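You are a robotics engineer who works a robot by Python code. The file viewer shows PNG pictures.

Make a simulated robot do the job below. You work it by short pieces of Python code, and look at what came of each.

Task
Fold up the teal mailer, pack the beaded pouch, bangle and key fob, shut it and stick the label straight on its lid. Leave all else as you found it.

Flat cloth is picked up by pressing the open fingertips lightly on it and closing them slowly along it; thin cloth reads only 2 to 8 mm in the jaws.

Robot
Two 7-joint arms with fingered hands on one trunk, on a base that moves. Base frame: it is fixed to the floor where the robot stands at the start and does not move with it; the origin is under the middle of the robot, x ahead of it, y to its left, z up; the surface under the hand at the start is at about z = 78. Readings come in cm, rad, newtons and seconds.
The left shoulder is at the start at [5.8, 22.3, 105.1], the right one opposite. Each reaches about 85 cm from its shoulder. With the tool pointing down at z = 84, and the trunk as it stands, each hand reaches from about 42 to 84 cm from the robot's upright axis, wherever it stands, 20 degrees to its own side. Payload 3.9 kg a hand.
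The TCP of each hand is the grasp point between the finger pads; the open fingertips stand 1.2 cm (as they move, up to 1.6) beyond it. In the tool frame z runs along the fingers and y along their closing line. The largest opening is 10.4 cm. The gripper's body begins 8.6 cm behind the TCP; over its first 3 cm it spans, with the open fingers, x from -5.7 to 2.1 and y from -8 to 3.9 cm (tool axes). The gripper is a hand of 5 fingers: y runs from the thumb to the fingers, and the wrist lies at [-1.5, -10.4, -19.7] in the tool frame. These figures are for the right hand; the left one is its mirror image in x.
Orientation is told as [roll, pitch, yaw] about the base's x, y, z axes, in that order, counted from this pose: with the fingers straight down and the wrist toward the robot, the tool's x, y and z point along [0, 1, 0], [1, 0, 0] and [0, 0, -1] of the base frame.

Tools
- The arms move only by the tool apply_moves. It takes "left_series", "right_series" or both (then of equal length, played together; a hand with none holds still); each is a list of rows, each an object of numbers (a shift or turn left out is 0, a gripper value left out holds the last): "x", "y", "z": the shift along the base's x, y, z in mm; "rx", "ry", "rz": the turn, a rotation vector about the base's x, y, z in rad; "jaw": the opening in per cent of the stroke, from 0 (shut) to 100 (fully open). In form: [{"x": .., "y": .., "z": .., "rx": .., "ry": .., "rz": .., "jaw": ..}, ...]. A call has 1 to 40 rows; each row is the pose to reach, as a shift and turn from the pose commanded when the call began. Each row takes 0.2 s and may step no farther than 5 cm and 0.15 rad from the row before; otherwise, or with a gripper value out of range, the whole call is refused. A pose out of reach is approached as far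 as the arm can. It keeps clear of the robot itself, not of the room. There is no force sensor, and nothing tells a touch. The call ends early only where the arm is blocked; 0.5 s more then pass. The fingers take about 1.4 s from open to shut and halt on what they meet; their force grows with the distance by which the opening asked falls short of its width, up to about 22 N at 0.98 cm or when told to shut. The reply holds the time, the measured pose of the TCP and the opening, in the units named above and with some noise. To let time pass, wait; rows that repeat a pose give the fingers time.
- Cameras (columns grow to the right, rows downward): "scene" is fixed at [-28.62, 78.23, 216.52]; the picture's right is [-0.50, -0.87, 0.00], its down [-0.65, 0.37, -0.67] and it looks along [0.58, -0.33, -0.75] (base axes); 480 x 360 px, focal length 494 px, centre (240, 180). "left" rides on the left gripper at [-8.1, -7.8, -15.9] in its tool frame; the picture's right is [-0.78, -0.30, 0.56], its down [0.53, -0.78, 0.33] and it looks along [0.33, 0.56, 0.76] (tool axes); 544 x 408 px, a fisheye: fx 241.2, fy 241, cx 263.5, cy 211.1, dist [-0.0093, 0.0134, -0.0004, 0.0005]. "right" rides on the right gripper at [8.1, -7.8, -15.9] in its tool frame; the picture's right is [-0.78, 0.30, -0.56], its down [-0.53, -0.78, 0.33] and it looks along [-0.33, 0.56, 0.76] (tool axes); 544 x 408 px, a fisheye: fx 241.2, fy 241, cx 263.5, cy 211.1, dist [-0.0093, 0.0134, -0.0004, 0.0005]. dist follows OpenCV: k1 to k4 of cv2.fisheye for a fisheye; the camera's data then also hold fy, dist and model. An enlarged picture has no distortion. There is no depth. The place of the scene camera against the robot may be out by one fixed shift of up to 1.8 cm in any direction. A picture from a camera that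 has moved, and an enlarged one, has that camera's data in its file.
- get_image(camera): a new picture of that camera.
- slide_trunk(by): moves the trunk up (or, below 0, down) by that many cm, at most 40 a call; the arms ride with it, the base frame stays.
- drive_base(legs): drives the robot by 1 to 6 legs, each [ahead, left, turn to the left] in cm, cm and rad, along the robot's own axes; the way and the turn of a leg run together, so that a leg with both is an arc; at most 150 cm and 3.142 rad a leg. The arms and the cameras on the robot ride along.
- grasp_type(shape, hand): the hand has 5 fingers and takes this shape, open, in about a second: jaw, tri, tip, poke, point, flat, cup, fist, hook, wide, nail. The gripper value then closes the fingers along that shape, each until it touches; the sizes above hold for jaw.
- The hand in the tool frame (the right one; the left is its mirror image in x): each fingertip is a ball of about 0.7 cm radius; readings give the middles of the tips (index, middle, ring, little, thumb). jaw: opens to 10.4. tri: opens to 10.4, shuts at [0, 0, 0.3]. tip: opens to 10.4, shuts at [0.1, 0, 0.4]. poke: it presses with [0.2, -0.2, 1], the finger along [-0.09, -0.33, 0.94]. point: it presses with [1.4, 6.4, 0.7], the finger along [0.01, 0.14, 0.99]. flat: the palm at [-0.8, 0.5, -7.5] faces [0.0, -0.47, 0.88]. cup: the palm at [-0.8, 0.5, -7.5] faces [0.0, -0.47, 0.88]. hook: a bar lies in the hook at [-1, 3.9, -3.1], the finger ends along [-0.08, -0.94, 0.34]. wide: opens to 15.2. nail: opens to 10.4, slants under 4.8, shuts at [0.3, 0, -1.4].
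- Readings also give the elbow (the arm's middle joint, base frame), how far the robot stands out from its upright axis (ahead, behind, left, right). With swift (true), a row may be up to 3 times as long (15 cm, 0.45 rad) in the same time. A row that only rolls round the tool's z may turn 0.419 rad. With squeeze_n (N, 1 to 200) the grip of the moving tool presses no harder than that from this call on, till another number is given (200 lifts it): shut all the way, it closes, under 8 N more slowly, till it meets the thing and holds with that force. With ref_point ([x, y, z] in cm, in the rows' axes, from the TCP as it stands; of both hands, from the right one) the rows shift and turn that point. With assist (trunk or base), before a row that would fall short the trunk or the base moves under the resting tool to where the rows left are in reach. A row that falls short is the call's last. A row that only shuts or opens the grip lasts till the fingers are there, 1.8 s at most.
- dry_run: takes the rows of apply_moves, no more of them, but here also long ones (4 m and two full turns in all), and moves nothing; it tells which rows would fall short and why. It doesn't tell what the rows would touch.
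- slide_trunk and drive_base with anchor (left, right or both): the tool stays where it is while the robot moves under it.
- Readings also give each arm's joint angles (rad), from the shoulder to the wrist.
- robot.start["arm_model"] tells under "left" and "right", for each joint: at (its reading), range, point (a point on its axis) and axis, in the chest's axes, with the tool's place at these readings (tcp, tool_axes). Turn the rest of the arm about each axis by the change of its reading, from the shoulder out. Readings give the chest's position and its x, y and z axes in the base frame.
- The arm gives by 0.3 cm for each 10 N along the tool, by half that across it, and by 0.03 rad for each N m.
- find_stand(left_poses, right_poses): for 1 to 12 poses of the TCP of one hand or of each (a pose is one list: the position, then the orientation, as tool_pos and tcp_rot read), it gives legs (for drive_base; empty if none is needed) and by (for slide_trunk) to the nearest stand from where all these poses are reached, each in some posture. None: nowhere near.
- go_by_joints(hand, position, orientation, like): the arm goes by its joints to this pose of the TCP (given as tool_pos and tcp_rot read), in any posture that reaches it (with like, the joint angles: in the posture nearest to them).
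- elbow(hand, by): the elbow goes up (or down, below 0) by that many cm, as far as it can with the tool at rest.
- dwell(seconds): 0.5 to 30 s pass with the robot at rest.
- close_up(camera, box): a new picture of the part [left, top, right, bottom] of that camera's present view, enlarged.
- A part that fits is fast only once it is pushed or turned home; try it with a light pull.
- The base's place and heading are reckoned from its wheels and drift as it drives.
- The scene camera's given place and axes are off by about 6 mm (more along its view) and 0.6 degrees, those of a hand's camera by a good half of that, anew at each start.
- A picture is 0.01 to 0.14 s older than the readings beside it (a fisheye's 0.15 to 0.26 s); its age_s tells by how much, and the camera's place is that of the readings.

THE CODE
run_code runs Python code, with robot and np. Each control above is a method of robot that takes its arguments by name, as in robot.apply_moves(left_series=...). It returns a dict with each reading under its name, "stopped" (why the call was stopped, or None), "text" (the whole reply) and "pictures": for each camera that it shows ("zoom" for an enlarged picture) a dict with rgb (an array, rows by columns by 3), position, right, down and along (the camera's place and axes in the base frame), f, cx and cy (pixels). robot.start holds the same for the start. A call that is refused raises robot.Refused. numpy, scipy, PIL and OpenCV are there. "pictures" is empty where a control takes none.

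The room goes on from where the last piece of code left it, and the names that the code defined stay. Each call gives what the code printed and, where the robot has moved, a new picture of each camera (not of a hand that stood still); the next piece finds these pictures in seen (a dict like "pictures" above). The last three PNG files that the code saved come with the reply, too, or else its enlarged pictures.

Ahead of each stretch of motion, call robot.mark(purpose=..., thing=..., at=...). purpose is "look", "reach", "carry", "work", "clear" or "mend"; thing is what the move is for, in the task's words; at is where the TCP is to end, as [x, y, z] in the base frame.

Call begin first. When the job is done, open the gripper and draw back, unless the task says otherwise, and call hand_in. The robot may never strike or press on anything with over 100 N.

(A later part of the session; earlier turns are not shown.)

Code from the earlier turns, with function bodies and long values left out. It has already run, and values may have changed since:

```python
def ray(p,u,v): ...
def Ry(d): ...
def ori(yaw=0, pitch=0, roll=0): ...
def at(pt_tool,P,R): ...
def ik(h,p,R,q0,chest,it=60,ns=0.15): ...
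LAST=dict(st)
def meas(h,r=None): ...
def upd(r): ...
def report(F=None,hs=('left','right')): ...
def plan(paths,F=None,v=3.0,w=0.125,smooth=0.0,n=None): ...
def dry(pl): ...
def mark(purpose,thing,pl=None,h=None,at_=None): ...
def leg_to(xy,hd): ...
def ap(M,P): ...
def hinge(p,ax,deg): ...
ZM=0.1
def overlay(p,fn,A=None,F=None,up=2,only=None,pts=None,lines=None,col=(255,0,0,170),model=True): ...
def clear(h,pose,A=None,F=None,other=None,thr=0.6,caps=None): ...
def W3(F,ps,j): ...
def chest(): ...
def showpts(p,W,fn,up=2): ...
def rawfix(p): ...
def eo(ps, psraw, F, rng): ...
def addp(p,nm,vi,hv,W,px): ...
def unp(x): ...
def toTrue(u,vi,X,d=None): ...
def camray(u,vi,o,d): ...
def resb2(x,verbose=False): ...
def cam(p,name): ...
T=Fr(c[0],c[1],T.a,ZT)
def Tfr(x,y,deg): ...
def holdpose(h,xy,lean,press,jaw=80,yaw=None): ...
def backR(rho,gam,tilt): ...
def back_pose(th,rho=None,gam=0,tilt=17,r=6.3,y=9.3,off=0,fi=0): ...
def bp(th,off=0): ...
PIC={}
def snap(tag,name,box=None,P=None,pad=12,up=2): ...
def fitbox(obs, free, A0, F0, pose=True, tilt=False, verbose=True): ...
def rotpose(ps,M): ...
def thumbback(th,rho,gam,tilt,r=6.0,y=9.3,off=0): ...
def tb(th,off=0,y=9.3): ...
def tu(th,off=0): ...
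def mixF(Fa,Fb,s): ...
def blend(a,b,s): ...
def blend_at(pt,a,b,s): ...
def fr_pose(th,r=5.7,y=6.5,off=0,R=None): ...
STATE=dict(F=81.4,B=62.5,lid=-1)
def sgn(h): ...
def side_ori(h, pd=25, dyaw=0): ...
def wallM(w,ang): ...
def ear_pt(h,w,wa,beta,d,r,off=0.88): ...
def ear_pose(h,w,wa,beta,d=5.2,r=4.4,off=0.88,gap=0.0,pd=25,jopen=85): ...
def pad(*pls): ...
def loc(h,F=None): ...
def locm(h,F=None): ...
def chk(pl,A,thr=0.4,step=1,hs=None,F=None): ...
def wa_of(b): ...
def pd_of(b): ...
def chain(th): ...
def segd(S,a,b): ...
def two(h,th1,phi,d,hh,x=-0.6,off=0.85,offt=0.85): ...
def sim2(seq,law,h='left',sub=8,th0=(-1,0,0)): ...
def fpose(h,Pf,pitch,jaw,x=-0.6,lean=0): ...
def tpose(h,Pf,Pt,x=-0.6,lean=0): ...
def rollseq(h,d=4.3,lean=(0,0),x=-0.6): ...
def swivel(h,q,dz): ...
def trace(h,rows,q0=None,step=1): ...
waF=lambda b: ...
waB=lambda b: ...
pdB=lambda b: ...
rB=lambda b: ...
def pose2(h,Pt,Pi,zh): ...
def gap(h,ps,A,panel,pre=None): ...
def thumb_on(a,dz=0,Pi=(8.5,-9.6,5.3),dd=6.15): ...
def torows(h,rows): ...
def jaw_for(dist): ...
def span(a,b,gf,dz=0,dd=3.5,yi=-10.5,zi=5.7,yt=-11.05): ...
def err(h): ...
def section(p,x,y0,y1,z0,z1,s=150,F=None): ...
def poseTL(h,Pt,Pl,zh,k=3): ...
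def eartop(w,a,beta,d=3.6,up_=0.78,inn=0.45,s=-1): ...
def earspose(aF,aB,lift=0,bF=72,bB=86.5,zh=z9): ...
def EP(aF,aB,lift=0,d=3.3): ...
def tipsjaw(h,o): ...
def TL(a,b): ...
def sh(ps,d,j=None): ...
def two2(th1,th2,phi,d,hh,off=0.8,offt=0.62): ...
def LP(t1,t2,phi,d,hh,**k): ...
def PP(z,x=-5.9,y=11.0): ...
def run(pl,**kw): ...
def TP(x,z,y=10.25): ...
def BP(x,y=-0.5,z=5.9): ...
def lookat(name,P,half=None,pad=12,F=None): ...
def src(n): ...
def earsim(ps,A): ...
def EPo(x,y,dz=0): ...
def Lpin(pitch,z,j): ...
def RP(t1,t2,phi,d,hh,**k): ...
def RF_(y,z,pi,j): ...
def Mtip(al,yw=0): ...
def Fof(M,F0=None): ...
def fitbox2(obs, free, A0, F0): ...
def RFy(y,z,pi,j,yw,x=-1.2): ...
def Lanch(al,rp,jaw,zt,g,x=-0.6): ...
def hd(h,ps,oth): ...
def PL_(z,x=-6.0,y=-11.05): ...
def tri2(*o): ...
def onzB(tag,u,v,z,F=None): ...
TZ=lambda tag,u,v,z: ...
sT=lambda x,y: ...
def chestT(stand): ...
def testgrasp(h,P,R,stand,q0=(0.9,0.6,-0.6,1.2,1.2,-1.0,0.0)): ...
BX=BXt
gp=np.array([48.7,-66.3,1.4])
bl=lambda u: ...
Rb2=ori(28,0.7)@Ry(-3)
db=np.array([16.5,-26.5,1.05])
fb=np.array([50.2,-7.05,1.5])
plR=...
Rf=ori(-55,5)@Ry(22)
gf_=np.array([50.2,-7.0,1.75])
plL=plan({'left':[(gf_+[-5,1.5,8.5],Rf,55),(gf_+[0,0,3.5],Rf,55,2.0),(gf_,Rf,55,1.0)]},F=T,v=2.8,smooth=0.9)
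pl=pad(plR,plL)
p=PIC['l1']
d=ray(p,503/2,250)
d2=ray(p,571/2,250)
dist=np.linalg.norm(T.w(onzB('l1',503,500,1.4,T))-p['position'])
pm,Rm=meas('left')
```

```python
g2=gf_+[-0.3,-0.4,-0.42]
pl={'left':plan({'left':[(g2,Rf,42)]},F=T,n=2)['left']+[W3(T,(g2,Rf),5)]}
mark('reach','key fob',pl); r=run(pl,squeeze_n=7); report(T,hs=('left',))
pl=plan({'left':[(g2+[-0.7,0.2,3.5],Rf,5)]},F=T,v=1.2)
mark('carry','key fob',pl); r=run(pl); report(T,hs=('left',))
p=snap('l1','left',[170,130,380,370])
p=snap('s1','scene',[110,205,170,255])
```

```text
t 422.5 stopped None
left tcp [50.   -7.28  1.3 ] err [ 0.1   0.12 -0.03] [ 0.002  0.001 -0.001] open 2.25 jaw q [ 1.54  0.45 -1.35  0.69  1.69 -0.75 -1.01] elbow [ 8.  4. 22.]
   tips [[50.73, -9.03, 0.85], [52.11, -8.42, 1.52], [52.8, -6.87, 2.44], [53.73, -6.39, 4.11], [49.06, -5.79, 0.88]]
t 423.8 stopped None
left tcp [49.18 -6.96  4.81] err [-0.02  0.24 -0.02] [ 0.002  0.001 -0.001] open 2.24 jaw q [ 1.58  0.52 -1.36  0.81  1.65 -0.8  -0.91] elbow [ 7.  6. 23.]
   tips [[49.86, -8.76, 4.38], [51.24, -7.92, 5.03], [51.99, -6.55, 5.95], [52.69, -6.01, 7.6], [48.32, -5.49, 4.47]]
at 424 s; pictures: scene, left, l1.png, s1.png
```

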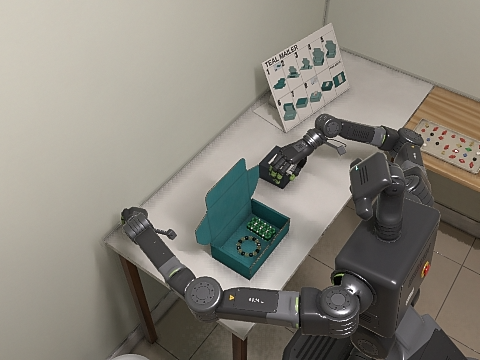

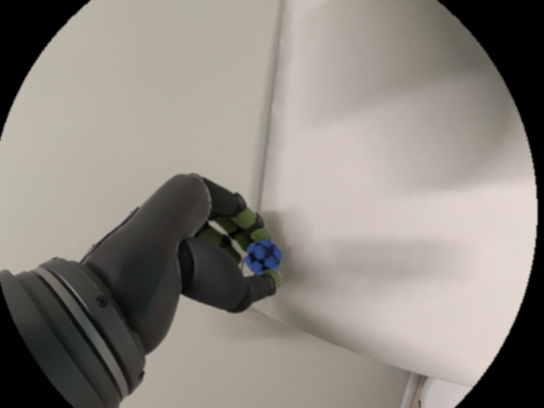

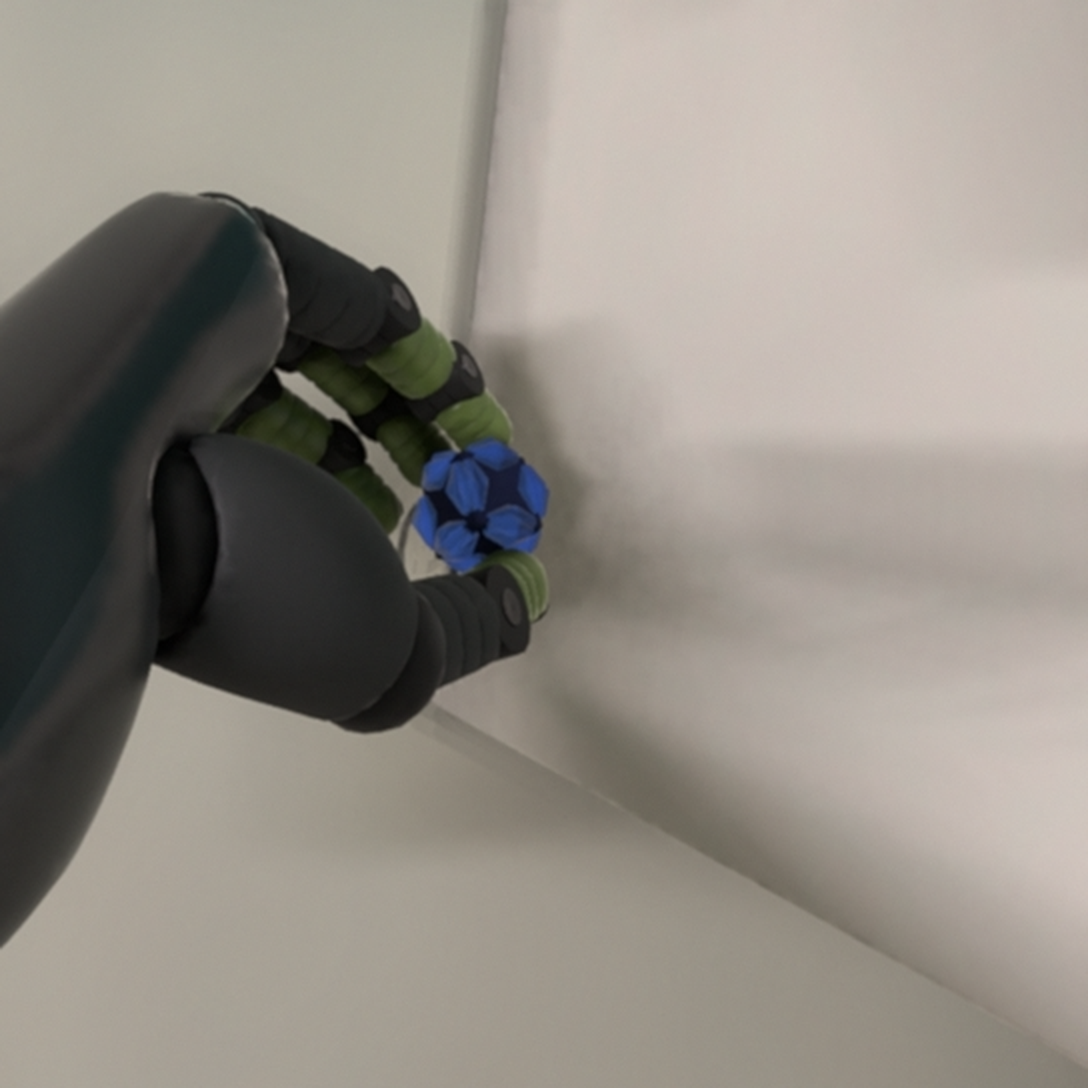

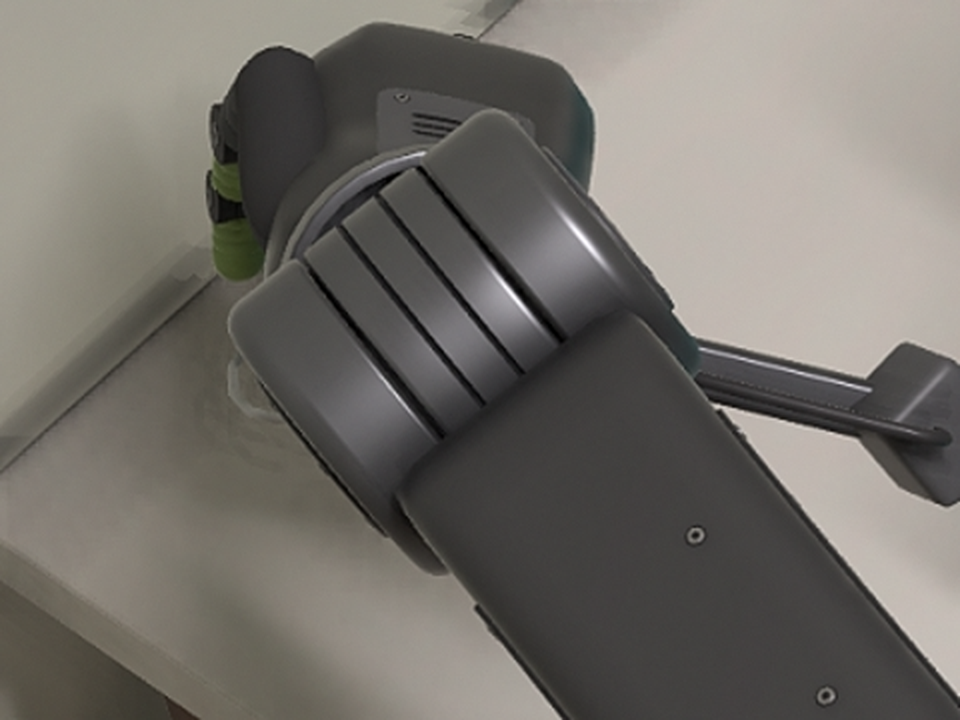

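```python
for P in [(-2.0,7.6,2.3),(-1.0,7.6,2.3)]:
  for yw,pi,ln in [(-55,-5,15),(-55,-12,15),(-65,-15,12),(-50,-10,10),(-60,-18,15)]:
    R=ori(yw,pi)@Ry(ln); tp=tipsjaw('left',3.6)
    t=testgrasp('left',T.l(BX.w(np.array(P)+[0,0,9])),R,(-27,-31))
    print(P,yw,pi,ln,t[-1],clear('left',W3(BX,(np.array(P),R),36),STATE,thr=0.8),(np.array(P)+tp@R.T).round(1)[[0,1,4]].tolist())
```

```text
(-2.0, 7.6, 2.3) -55 -5 15 30.0 ['table:f0d 0.7', 'base:f0d 0.6', 'eFL:t1 0.2', 'oL:t1 0.5', 'sL:t1 0.2', 'iL:t1 -0.1'] [[-1.0, 5.3, 1.6], [0.4, 6.2, 2.0], [-3.4, 9.8, 2.3]]
(-2.0, 7.6, 2.3) -55 -12 15 32.0 ['table:f0d 0.4', 'base:f0d 0.3', 'eFL:t1 0.5', 'oL:t1 0.7', 'sL:t1 0.6', 'iL:t1 0.1'] [[-1.1, 5.4, 1.3], [0.3, 6.3, 1.7], [-3.4, 9.8, 2.6]]
(-2.0, 7.6, 2.3) -65 -15 12 34.0 ['table:f0d 0.3', 'base:f0d 0.2', 'eFL:t1 0.2', 'oL:t1 0.4', 'sL:t1 0.3', 'iL:t1 -0.2'] [[-1.5, 5.3, 1.2], [0.1, 5.9, 1.5], [-3.0, 9.9, 2.7]]
(-2.0, 7.6, 2.3) -50 -10 10 32.0 ['table:f0d 0.5', 'base:f0d 0.4', 'eFL:t1 0.5', 'oL:t1 0.8', 'sL:t1 0.5', 'iL:t1 0.2'] [[-0.9, 5.4, 1.4], [0.4, 6.5, 1.7], [-3.6, 9.6, 2.5]]
(-2.0, 7.6, 2.3) -60 -18 15 34.0 ['table:f0d 0.2', 'base:f0d 0.0', 'eFL:t1 0.5', 'oL:t1 0.8', 'sL:t1 0.8', 'iL:t1 0.2'] [[-1.3, 5.4, 1.0], [0.2, 6.2, 1.4], [-3.2, 9.8, 2.9]]
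(-1.0, 7.6, 2.3) -55 -5 15 31.0 ['table:f0d 0.7', 'base:f0d 0.6', 'eFL:t1 0.2', 'oL:t1 0.5', 'sL:t1 0.2', 'iL:t1 -0.1'] [[0.0, 5.3, 1.6], [1.4, 6.2, 2.0], [-2.4, 9.8, 2.3]]
(-1.0, 7.6, 2.3) -55 -12 15 33.0 ['table:f0d 0.4', 'base:f0d 0.3', 'eFL:t1 0.5', 'oL:t1 0.7', 'sL:t1 0.6', 'iL:t1 0.1'] [[-0.1, 5.4, 1.3], [1.3, 6.3, 1.7], [-2.4, 9.8, 2.6]]
(-1.0, 7.6, 2.3) -65 -15 12 35.0 ['table:f0d 0.3', 'base:f0d 0.2', 'eFL:t1 0.2', 'oL:t1 0.4', 'sL:t1 0.3', 'iL:t1 -0.2'] [[-0.5, 5.3, 1.2], [1.1, 5.9, 1.5], [-2.0, 9.9, 2.7]]
(-1.0, 7.6, 2.3) -50 -10 10 33.0 ['table:f0d 0.5', 'base:f0d 0.4', 'eFL:t1 0.5', 'oL:t1 0.8', 'sL:t1 0.5', 'iL:t1 0.2'] [[0.1, 5.4, 1.4], [1.4, 6.5, 1.7], [-2.6, 9.6, 2.5]]
(-1.0, 7.6, 2.3) -60 -18 15 34.0 ['table:f0d 0.2', 'base:f0d 0.0', 'eFL:t1 0.5', 'oL:t1 0.8', 'sL:t1 0.8', 'iL:t1 0.2'] [[-0.3, 5.4, 1.0], [1.2, 6.2, 1.4], [-2.2, 9.8, 2.9]]
at 424 s; pictures: none, as the robot has not moved
```

```python
Rd=ori(-52,-9)@Ry(12); dfb=T.l(BX.w([-1.3,7.4,2.9]))
bl=lambda u: blend((gp,Rf),(gp,Rd),u)[1]
wr=[(np.array([42,-3,10]),bl(0.1),5),(np.array([26,-2,12]),bl(0.6),5),(np.array([17,-10,12]),bl(0.9),5),(dfb+[0,-0.5,8],Rd,5),(dfb+[0,0,2],Rd,5,2.0),(dfb,Rd,5,0.8)]
plL=plan({'left':wr},F=T,v=2.8,smooth=0.9); print(len(plL['left']))
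chk({'left':[(a,b,23) for a,b,c in plL['left']]},STATE,thr=1.0); dry(plL); trace('left',plL['left'],step=5)
```

```text
25
21 left ['sL:t1 0.7', 'iL:t1 0.7']
22 left ['sL:t1 0.7', 'iL:t1 0.7']
23 left ['sL:t1 0.8', 'iL:t1 0.7']
24 left ['sL:t1 0.8', 'iL:t1 0.7']
dry 25 every row is in reach
left fingertips at the last pose, as now bent (base frame): [[49.3, 34.2, 80.1], [50.3, 35.6, 80.5], [50.5, 37.1, 81.3], [51.4, 38.1, 82.7], [46.4, 36.4, 80.9]]
0 0.0 [ 1.59  0.56 -1.35  0.87  1.62 -0.81 -0.87] el [-10.  35.  23.] wr [19. 28. 24.] 59.0
5 0.0 [ 1.62  0.93 -1.32  1.46  1.51 -0.98 -0.54] el [-18.  44.  25.] wr [ 9. 31. 30.] 50.0
10 0.0 [ 1.64  1.17 -1.29  1.93  1.47 -1.15 -0.24] el [-24.  48.  26.] wr [-1. 29. 32.] 39.0
15 0.0 [ 1.69  1.01 -1.32  2.22  1.35 -1.32  0.23] el [-19.  46.  27.] wr [-7. 18. 33.] 32.0
20 0.0 [ 1.64  0.79 -1.44  2.22  1.15 -1.31  0.47] el [-14.  41.  25.] wr [-8. 11. 28.] 32.0
24 0.0 [ 1.56  0.8  -1.49  2.21  1.04 -1.26  0.48] el [-15.  41.  23.] wr [-8. 11. 24.] 32.0
at 424 s; pictures: scene
```

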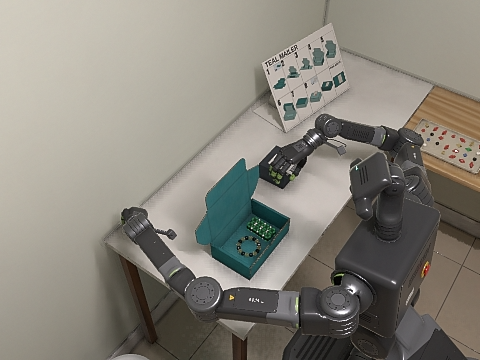

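```python
mark('carry','key fob',plL); r=run(plL); report(hs=('left',))
p=snap('l1','left',[150,110,400,390])
p=snap('r1','right',P=[(-7,11,7),(7,11,7),(-7,-3,0),(7,-3,0)])
```

```text
t 429.2 stopped None
left tcp [-1.21  7.41  2.92] err [0.09 0.01 0.02] [-0.002  0.001 -0.006] open 2.2 jaw q [ 1.68  0.79 -1.62  2.21  1.07 -1.19  0.52] elbow [-14.  41.  25.]
   tips [[-0.62, 5.71, 2.15], [0.87, 6.57, 2.59], [1.78, 7.92, 3.27], [2.9, 8.36, 4.7], [-2.17, 8.94, 2.98]]
at 429 s; pictures: scene, left, l1.png, r1.png
```

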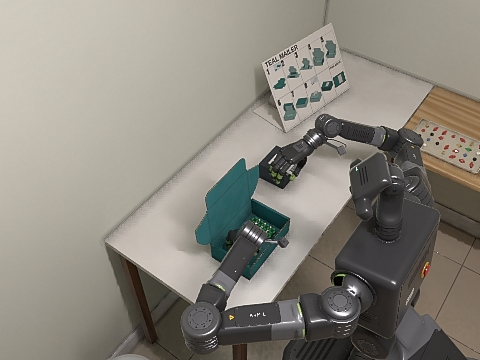

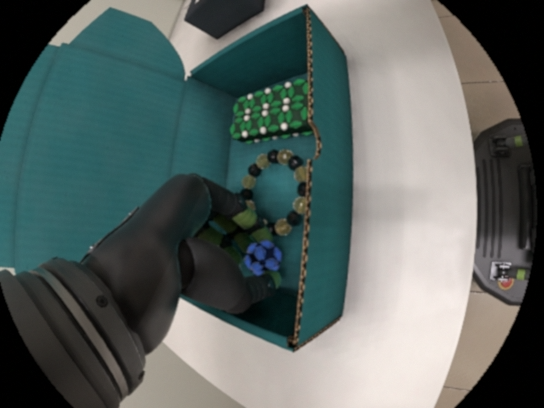

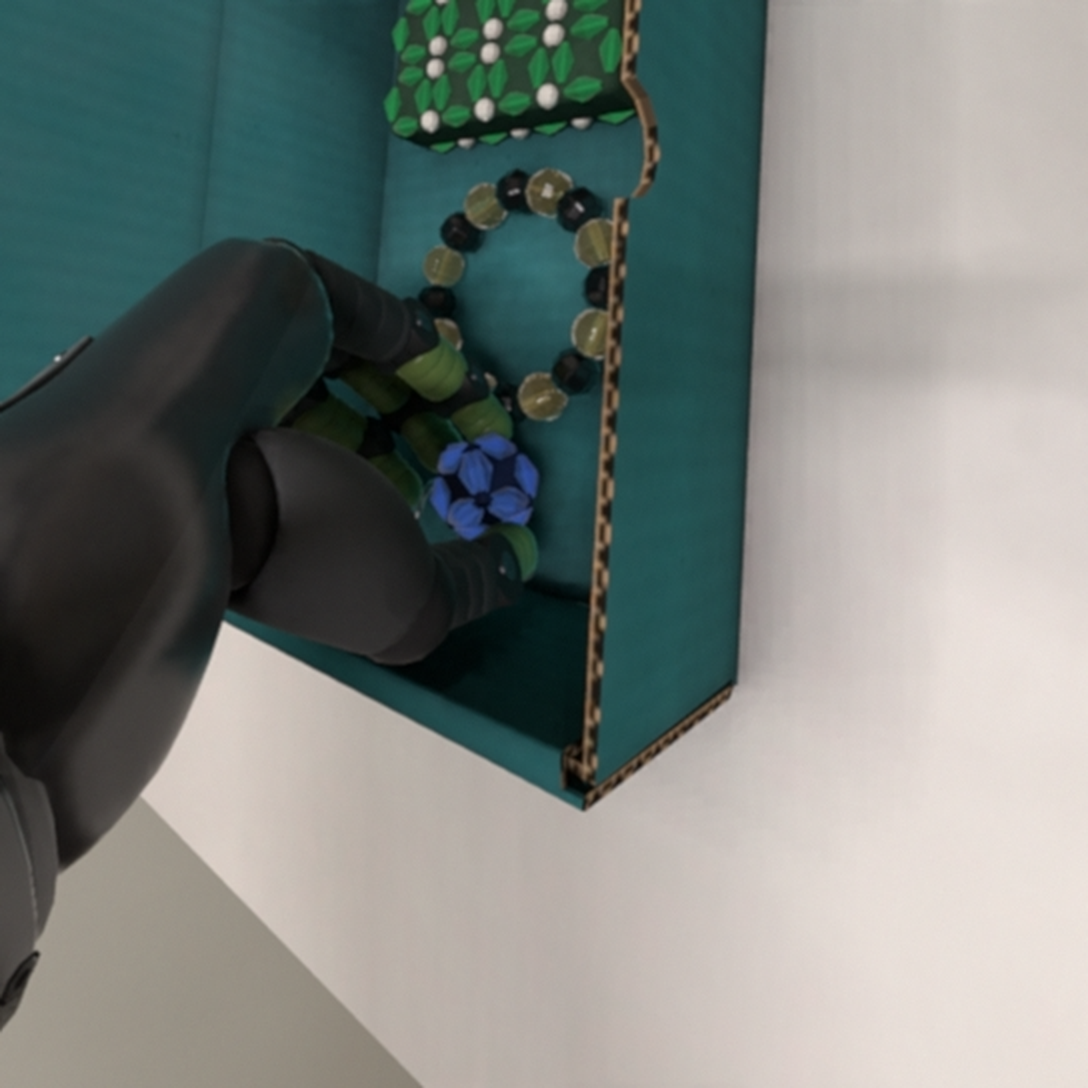

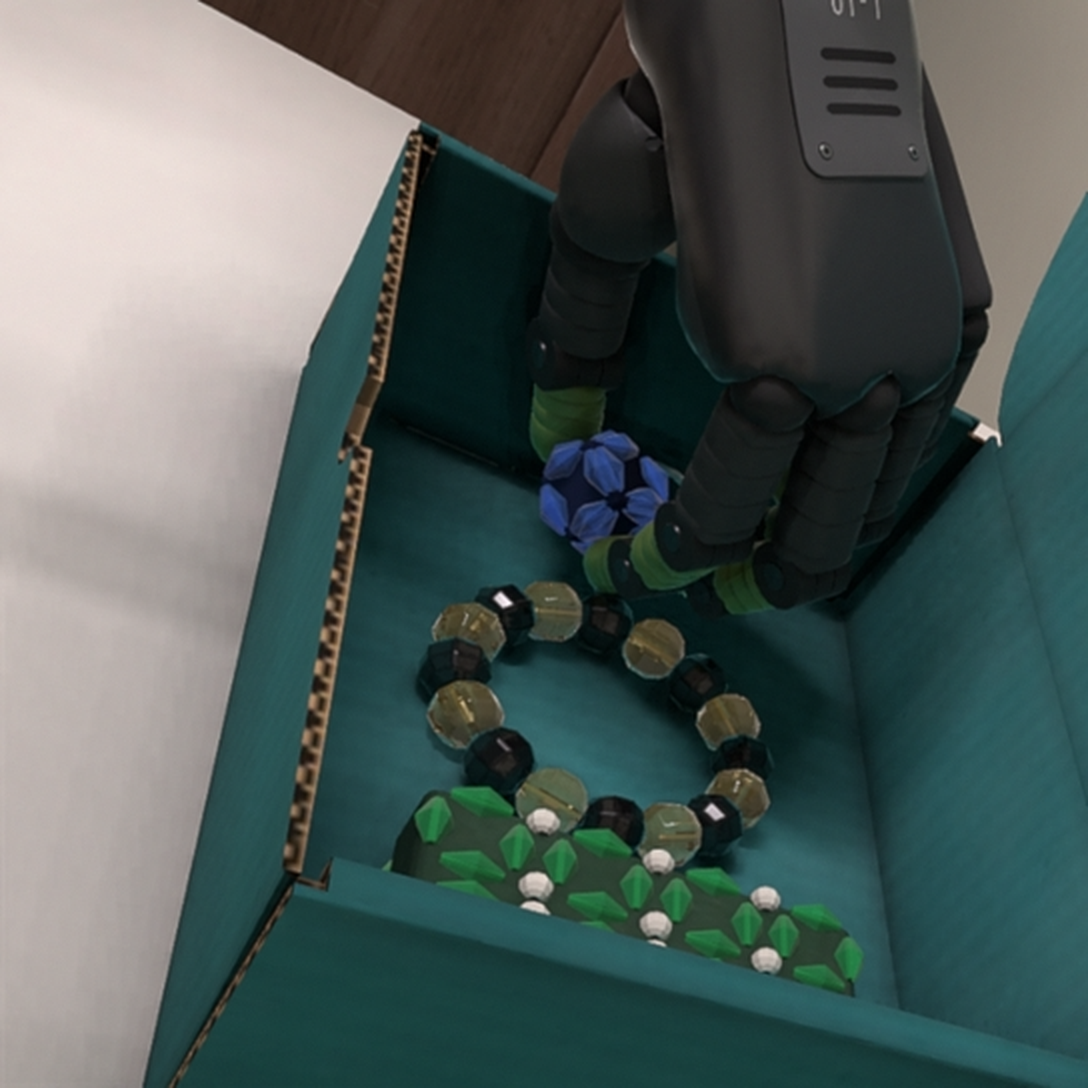

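```python
pl=plan({'left':[(dfb+[0,0,-0.05],Rd,37)]},F=T,n=1)
mark('clear','key fob',pl); r=run(pl,squeeze_n=200); report(hs=('left',))
p=snap('r1','right',P=[(-7,11,7),(7,11,7),(-7,-3,0),(7,-3,0)])
```

```text
t 430.6 stopped None
left tcp [-1.25  7.41  2.92] err [0.05 0.01 0.07] [-0.002  0.001 -0.006] open 3.87 jaw q [ 1.68  0.79 -1.62  2.22  1.07 -1.19  0.52] elbow [-14.  41.  26.]
   tips [[-0.02, 5.07, 1.97], [1.22, 6.07, 2.36], [2.58, 6.8, 3.05], [3.72, 7.24, 4.51], [-2.83, 9.61, 3.02]]
at 431 s; pictures: scene, left, r1.png
```

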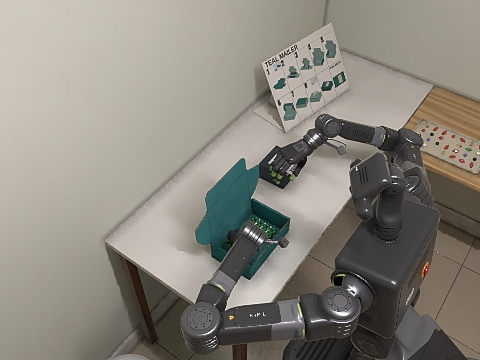

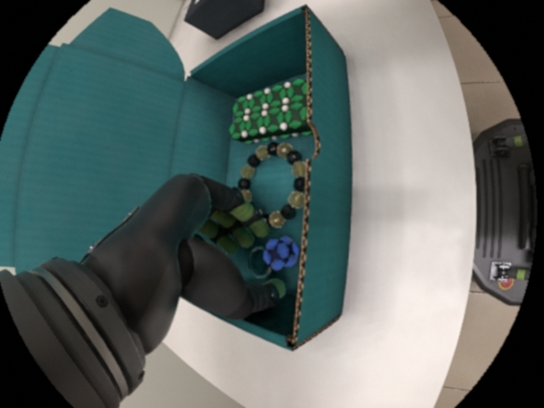

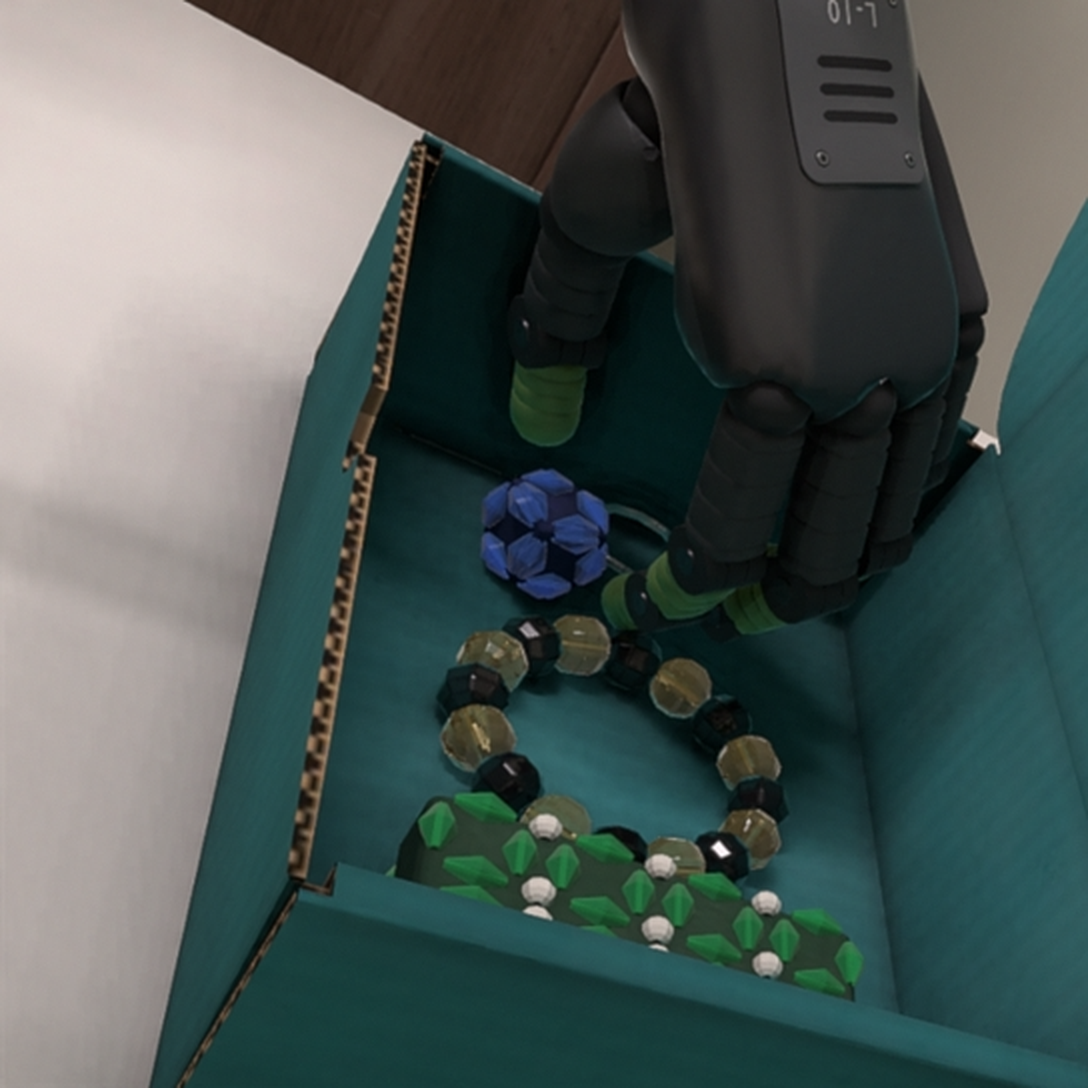

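```python
STATE.update(F=87.5,B=85.7,lid=0,dL=0,dR=0,tuck=0,oR=90,sR=85,iR=95,oL=90,sL=82,iL=98)
def Mlid(A): return hinge((7.5,0,ZM),(0,-1,0),A['B'])@hinge((14.65,0,ZM),(0,-1,0),A['lid'])
def flap_pt(h,A,s_,t_,off=0):
    s=sgn(h); M=Mlid(A)@hinge((0,s*10.55,ZM),(s,0,0),A['dL' if s>0 else 'dR'])
    return ap(M,[14.65+s_,s*(10.55+t_),ZM-off])
def flap_pose(h,A,gam,pd=20,s_=10.3,t_=4.6,jaw=0):
    R=side_ori(h,pd,-gam); return at(np.array([0,0,0.35]),flap_pt(h,A,s_,t_),R)+(jaw,)
def St(B=85.7,lam=None,beta=0,tau=0):
    A=dict(STATE); A.update(B=B,lid=0 if lam is None else lam+90-B,dL=beta,dR=beta,tuck=tau); return A
seqA=[(St(),8),(St(beta=30),26),(St(beta=60),44),(St(beta=93),60),(St(87,8,93),60),(St(90,22,93),60),(St(90.5,36,93),58),(St(90.5,45,93),56)]
stand=(-43,-28)
for h in ('left','right'):
    q=np.array([0.9,0.8,-0.6,1.6,1.8,-0.6,0.0])
    for A,g in seqA:
        ps=flap_pose(h,A,g); w=W3(BX,ps,0); o=W3(BX,flap_pose('left' if h=='right' else 'right',A,g),0)
        q,e,P=ik(h,w[0],w[1],q,chestT(stand),it=60)
        print(h,round(A['lid']+A['B']-90),A['dL'],ps[0].round(1),round(e,2),q.round(2),'wr',BX.l(P[5]).round(0),'el',BX.l(P[3]).round(0),[c for c in clear(h,(w[0],w[1],3),A,other=o,thr=0.8)])
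```

```text
left -4 0 [ 8.8 15.5 17.6] 0.0 [ 1.15  0.67 -0.65  1.35  1.57 -0.73  0.79] wr [-4. 33. 23.] el [-32.  42.  14.] ['dL:f0d -0.1']
left -4 30 [ 6.4 14.8 17.8] 0.0 [ 0.98  0.7  -0.59  1.74  0.77 -0.76  1.6 ] wr [-11.  27.  23.] el [-35.  42.  11.] ['dL:f0d -0.1']
left -4 60 [ 4.6 13.1 17.9] 0.0 [ 0.8   0.36 -0.38  1.95  0.15 -1.16  1.78] wr [-16.  20.  23.] el [-35.  33.   3.] ['dL:f0d -0.2']
left -4 93 [ 3.9 10.5 18. ] 0.0 [ 0.77  0.06 -0.42  1.95 -0.36 -1.37  1.86] wr [-18.  11.  23.] el [-34.  23.   1.] ['dL:f0d -0.3']
left 8 93 [ 1.6 10.5 16.9] 0.0 [ 0.7   0.05 -0.42  2.04 -0.4  -1.38  1.84] wr [-20.  11.  22.] el [-36.  23.  -0.] ['dL:f0d -0.3']
left 22 93 [-0.9 10.5 15.2] 0.0 [ 0.6   0.05 -0.43  2.12 -0.44 -1.37  1.84] wr [-23.  11.  21.] el [-39.  23.  -2.] ['dL:f0d -0.3']
left 36 93 [-2.6 10.5 13. ] 0.0 [ 0.5   0.07 -0.42  2.16 -0.43 -1.3   1.83] wr [-24.  12.  18.] el [-42.  24.  -3.] ['dL:f0d -0.3']
left 45 93 [-3.4 10.5 11.4] 0.0 [ 0.44  0.09 -0.41  2.18 -0.4  -1.24  1.82] wr [-25.  12.  17.] el [-44.  24.  -4.] ['dL:f0d -0.4', 'oL:f3d 0.5', 'sL:f3d 0.5', 'iL:f2d 0.7']
right -4 0 [  8.8 -15.5  17.6] 0.0 [ 1.16  0.66 -0.67  1.35  1.56 -0.73  0.8 ] wr [ -4. -33.  23.] el [-32. -42.  14.] ['dR:f0d -0.1']
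right -4 30 [  6.4 -14.8  17.8] 0.0 [ 0.99  0.68 -0.6   1.74  0.76 -0.77  1.61] wr [-11. -27.  23.] el [-34. -42.  10.] ['dR:f0d -0.1']
right -4 60 [  4.6 -13.1  17.9] 0.0 [ 0.81  0.35 -0.39  1.95  0.14 -1.17  1.78] wr [-16. -20.  23.] el [-35. -33.   3.] ['dR:f0d -0.2']
right -4 93 [  3.9 -10.5  18. ] 0.0 [ 0.78  0.06 -0.44  1.94 -0.37 -1.37  1.87] wr [-18. -11.  23.] el [-34. -24.   1.] ['dR:f0d -0.3']
right 8 93 [  1.6 -10.5  16.9] 0.0 [ 0.7   0.04 -0.43  2.03 -0.4  -1.38  1.85] wr [-20. -11.  22.] el [-36. -23.  -0.] ['dR:f0d -0.3']
right 22 93 [ -0.9 -10.5  15.2] 0.0 [ 0.61  0.04 -0.44  2.11 -0.45 -1.37  1.84] wr [-23. -11.  21.] el [-39. -23.  -2.] ['dR:f0d -0.3']
right 36 93 [ -2.6 -10.5  13. ] 0.0 [ 0.51  0.06 -0.44  2.16 -0.44 -1.31  1.83] wr [-24. -12.  18.] el [-42. -24.  -3.] ['dR:f0d -0.3']
right 45 93 [ -3.4 -10.5  11.4] 0.0 [ 0.45  0.08 -0.43  2.17 -0.41 -1.25  1.83] wr [-25. -12.  17.] el [-44. -24.  -4.] ['dR:f0d -0.4', 'oR:f3d 0.5', 'sR:f3d 0.5', 'iR:f2d 0.8']
at 431 s; pictures: none, as the robot has not moved
```

```python
SP=dict(pd=15,s_=10.6,t_=4.6)
pre={h:sh(flap_pose(h,St(),8,**SP),(-0.5,sgn(h)*5,0),40) for h in ('left','right')}
lc=loc('left'); rc=loc('right')
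wl=[(lc[0]+[0,-0.3,8],lc[1],37),(np.array([0,16,14]),blend(lc,pre['left'],0.4)[1],40),(np.array([4,22,17]),blend(lc,pre['left'],0.8)[1],40),pre['left']]
wr=[(np.array([3,-22.5,17]),blend(rc,pre['right'],0.6)[1],45),pre['right']]
plL=plan({'left':wl},v=2.5,smooth=0.9); plR=plan({'right':wr},n=len(plL['left'])-3,smooth=0.9)
pl=pad(plL,plR); print(len(pl['left']))
chk(pl,STATE,thr=1.0); dry(pl); trace('left',pl['left'],step=4); trace('right',pl['right'],step=4)
```

```text
20
0 left ['eFL:t1 0.6', 'oL:t1 0.9', 'sL:t1 0.4', 'iL:t1 0.3']
1 left ['eFL:td 1.0', 'sL:td 0.6', 'iL:td 0.6']
dry 20 every row is in reach
left fingertips at the last pose, as now bent (base frame): [[53.8, 52.4, 96.4], [53.5, 52.7, 94.8], [53.1, 53.4, 93.3], [52.5, 54.8, 92.2], [49.1, 49.7, 95.8]]
right fingertips at the last pose, as now bent (base frame): [[71.6, 15.5, 96.6], [71.8, 15.1, 94.9], [72.0, 14.4, 93.5], [72.3, 13.1, 92.4], [64.8, 13.2, 96.0]]
0 0.0 [ 1.7   0.8  -1.59  2.22  1.1  -1.21  0.51] el [-14.  41.  26.] wr [-8. 11. 25.] 32.0
4 0.0 [ 1.78  0.9  -1.44  2.21  1.35 -1.23  0.47] el [-17.  43.  28.] wr [-7. 15. 32.] 32.0
8 0.0 [ 1.64  1.23 -1.31  2.15  1.62 -0.96  0.4 ] el [-26.  49.  26.] wr [-6. 27. 31.] 33.0
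12 0.0 [ 1.47  1.41 -1.24  2.03  1.99 -0.71  0.3 ] el [-32.  51.  26.] wr [-6. 35. 28.] 37.0
16 0.0 [ 1.29  1.48 -1.18  1.94  2.42 -0.49  0.2 ] el [-34.  52.  26.] wr [-6. 40. 24.] 39.0
19 0.0 [ 1.12  1.41 -1.07  1.93  2.51 -0.3   0.31] el [-32.  51.  24.] wr [-5. 38. 22.] 39.0
0 0.0 [ 0.97  1.12 -0.59  2.06  1.92 -0.96 -0.49] el [-27. -55.  17.] wr [ -5. -37.  28.] 36.0
4 0.0 [ 0.83  1.16 -0.49  2.01  2.02 -0.84 -0.27] el [-29. -55.  17.] wr [ -4. -40.  26.] 37.0
8 0.0 [ 0.67  1.2  -0.39  2.    2.07 -0.7   0.  ] el [-31. -56.  17.] wr [ -5. -42.  24.] 37.0
12 0.0 [ 0.67  1.18 -0.44  2.01  1.92 -0.53  0.48] el [-31. -56.  16.] wr [ -5. -41.  22.] 37.0
16 0.0 [ 0.78  1.17 -0.61  2.03  1.55 -0.41  1.16] el [-29. -55.  16.] wr [ -5. -38.  22.] 37.0
19 0.0 [ 0.78  1.16 -0.6   2.03  1.55 -0.41  1.16] el [-29. -55.  16.] wr [ -5. -38.  22.] 37.0
at 431 s; pictures: scene
```

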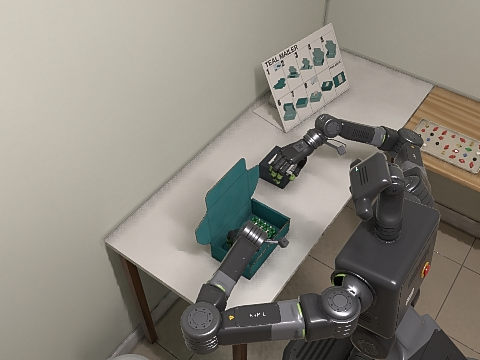

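```python
mark('reach','dust flaps of the teal mailer',pl,'left')
r=run(pl); report()
leg=leg_to(sT(-43,-28),T.a); print(np.round(leg,3))
r=upd(robot.drive_base(legs=[leg],anchor='both')); print(r['stopped']); print([l for l in r['text'].split('\n') if 'anchor' in l or 'short' in l]); report()
print(T.l(np.r_[LAST['robot x, y, heading'][:2],0]).round(2),LAST['robot x, y, heading'][2]-T.a)
p=snap('s1','scene',[205,145,345,305]); overlay(p,'s1o.png',STATE)
p=snap('l1','left',[200,100,480,380]); overlay(p,'l1o.png',STATE)
p=snap('r1','right',[64,100,344,380]); overlay(p,'r1o.png',STATE); None
```

```text
t 435.3 stopped None
left tcp [ 8.41 20.63 17.87] err [ 0.13  0.15 -0.02] [ 0.001  0.    -0.002] open 4.09 jaw q [ 1.31  1.41 -1.28  1.93  2.61 -0.28  0.22] elbow [-32.  51.  25.]
   tips [[11.3, 20.42, 18.29], [11.1, 21.02, 16.62], [11.1, 21.75, 15.26], [11.04, 23.31, 14.06], [5.55, 19.91, 17.74]]
right tcp [  8.29 -20.34  17.92] err [0.01 0.15 0.03] [ 0.001 -0.004 -0.   ] open 4.22 wide q [ 1.05  1.27 -0.96  2.03  1.68 -0.25  1.1 ] elbow [-30. -56.  21.]
   tips [[11.15, -20.17, 18.41], [11.13, -20.66, 16.72], [11.04, -21.29, 15.27], [11.05, -23.04, 14.19], [5.53, -19.61, 17.81]]
[-15.994   2.986   0.001]
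None
[]
t 439.2 stopped None
left tcp [ 8.3  20.37 17.79] err [ 0.02 -0.11 -0.1 ] [ 0.002 -0.001 -0.003] open 4.09 jaw q [ 1.48  0.92 -1.34  1.31  2.51 -0.44  0.27] elbow [-34.  47.  22.]
   tips [[11.19, 20.16, 18.21], [11.0, 20.76, 16.55], [11.0, 21.49, 15.19], [10.94, 23.05, 13.98], [5.44, 19.66, 17.66]]
right tcp [  8.05 -20.54  17.97] err [-0.23 -0.06  0.08] [ 0.002 -0.003  0.001] open 4.22 wide q [ 1.19  0.81 -0.8   1.3   1.98 -0.63  0.54] elbow [-34. -45.  16.]
   tips [[10.91, -20.38, 18.46], [10.89, -20.87, 16.77], [10.8, -21.5, 15.32], [10.81, -23.24, 14.23], [5.29, -19.82, 17.86]]
[-43.57 -27.95 -78.12] -0.004096325242599397
at 439 s; pictures: scene, right, left, l1o.png, r1.png, r1o.png
```

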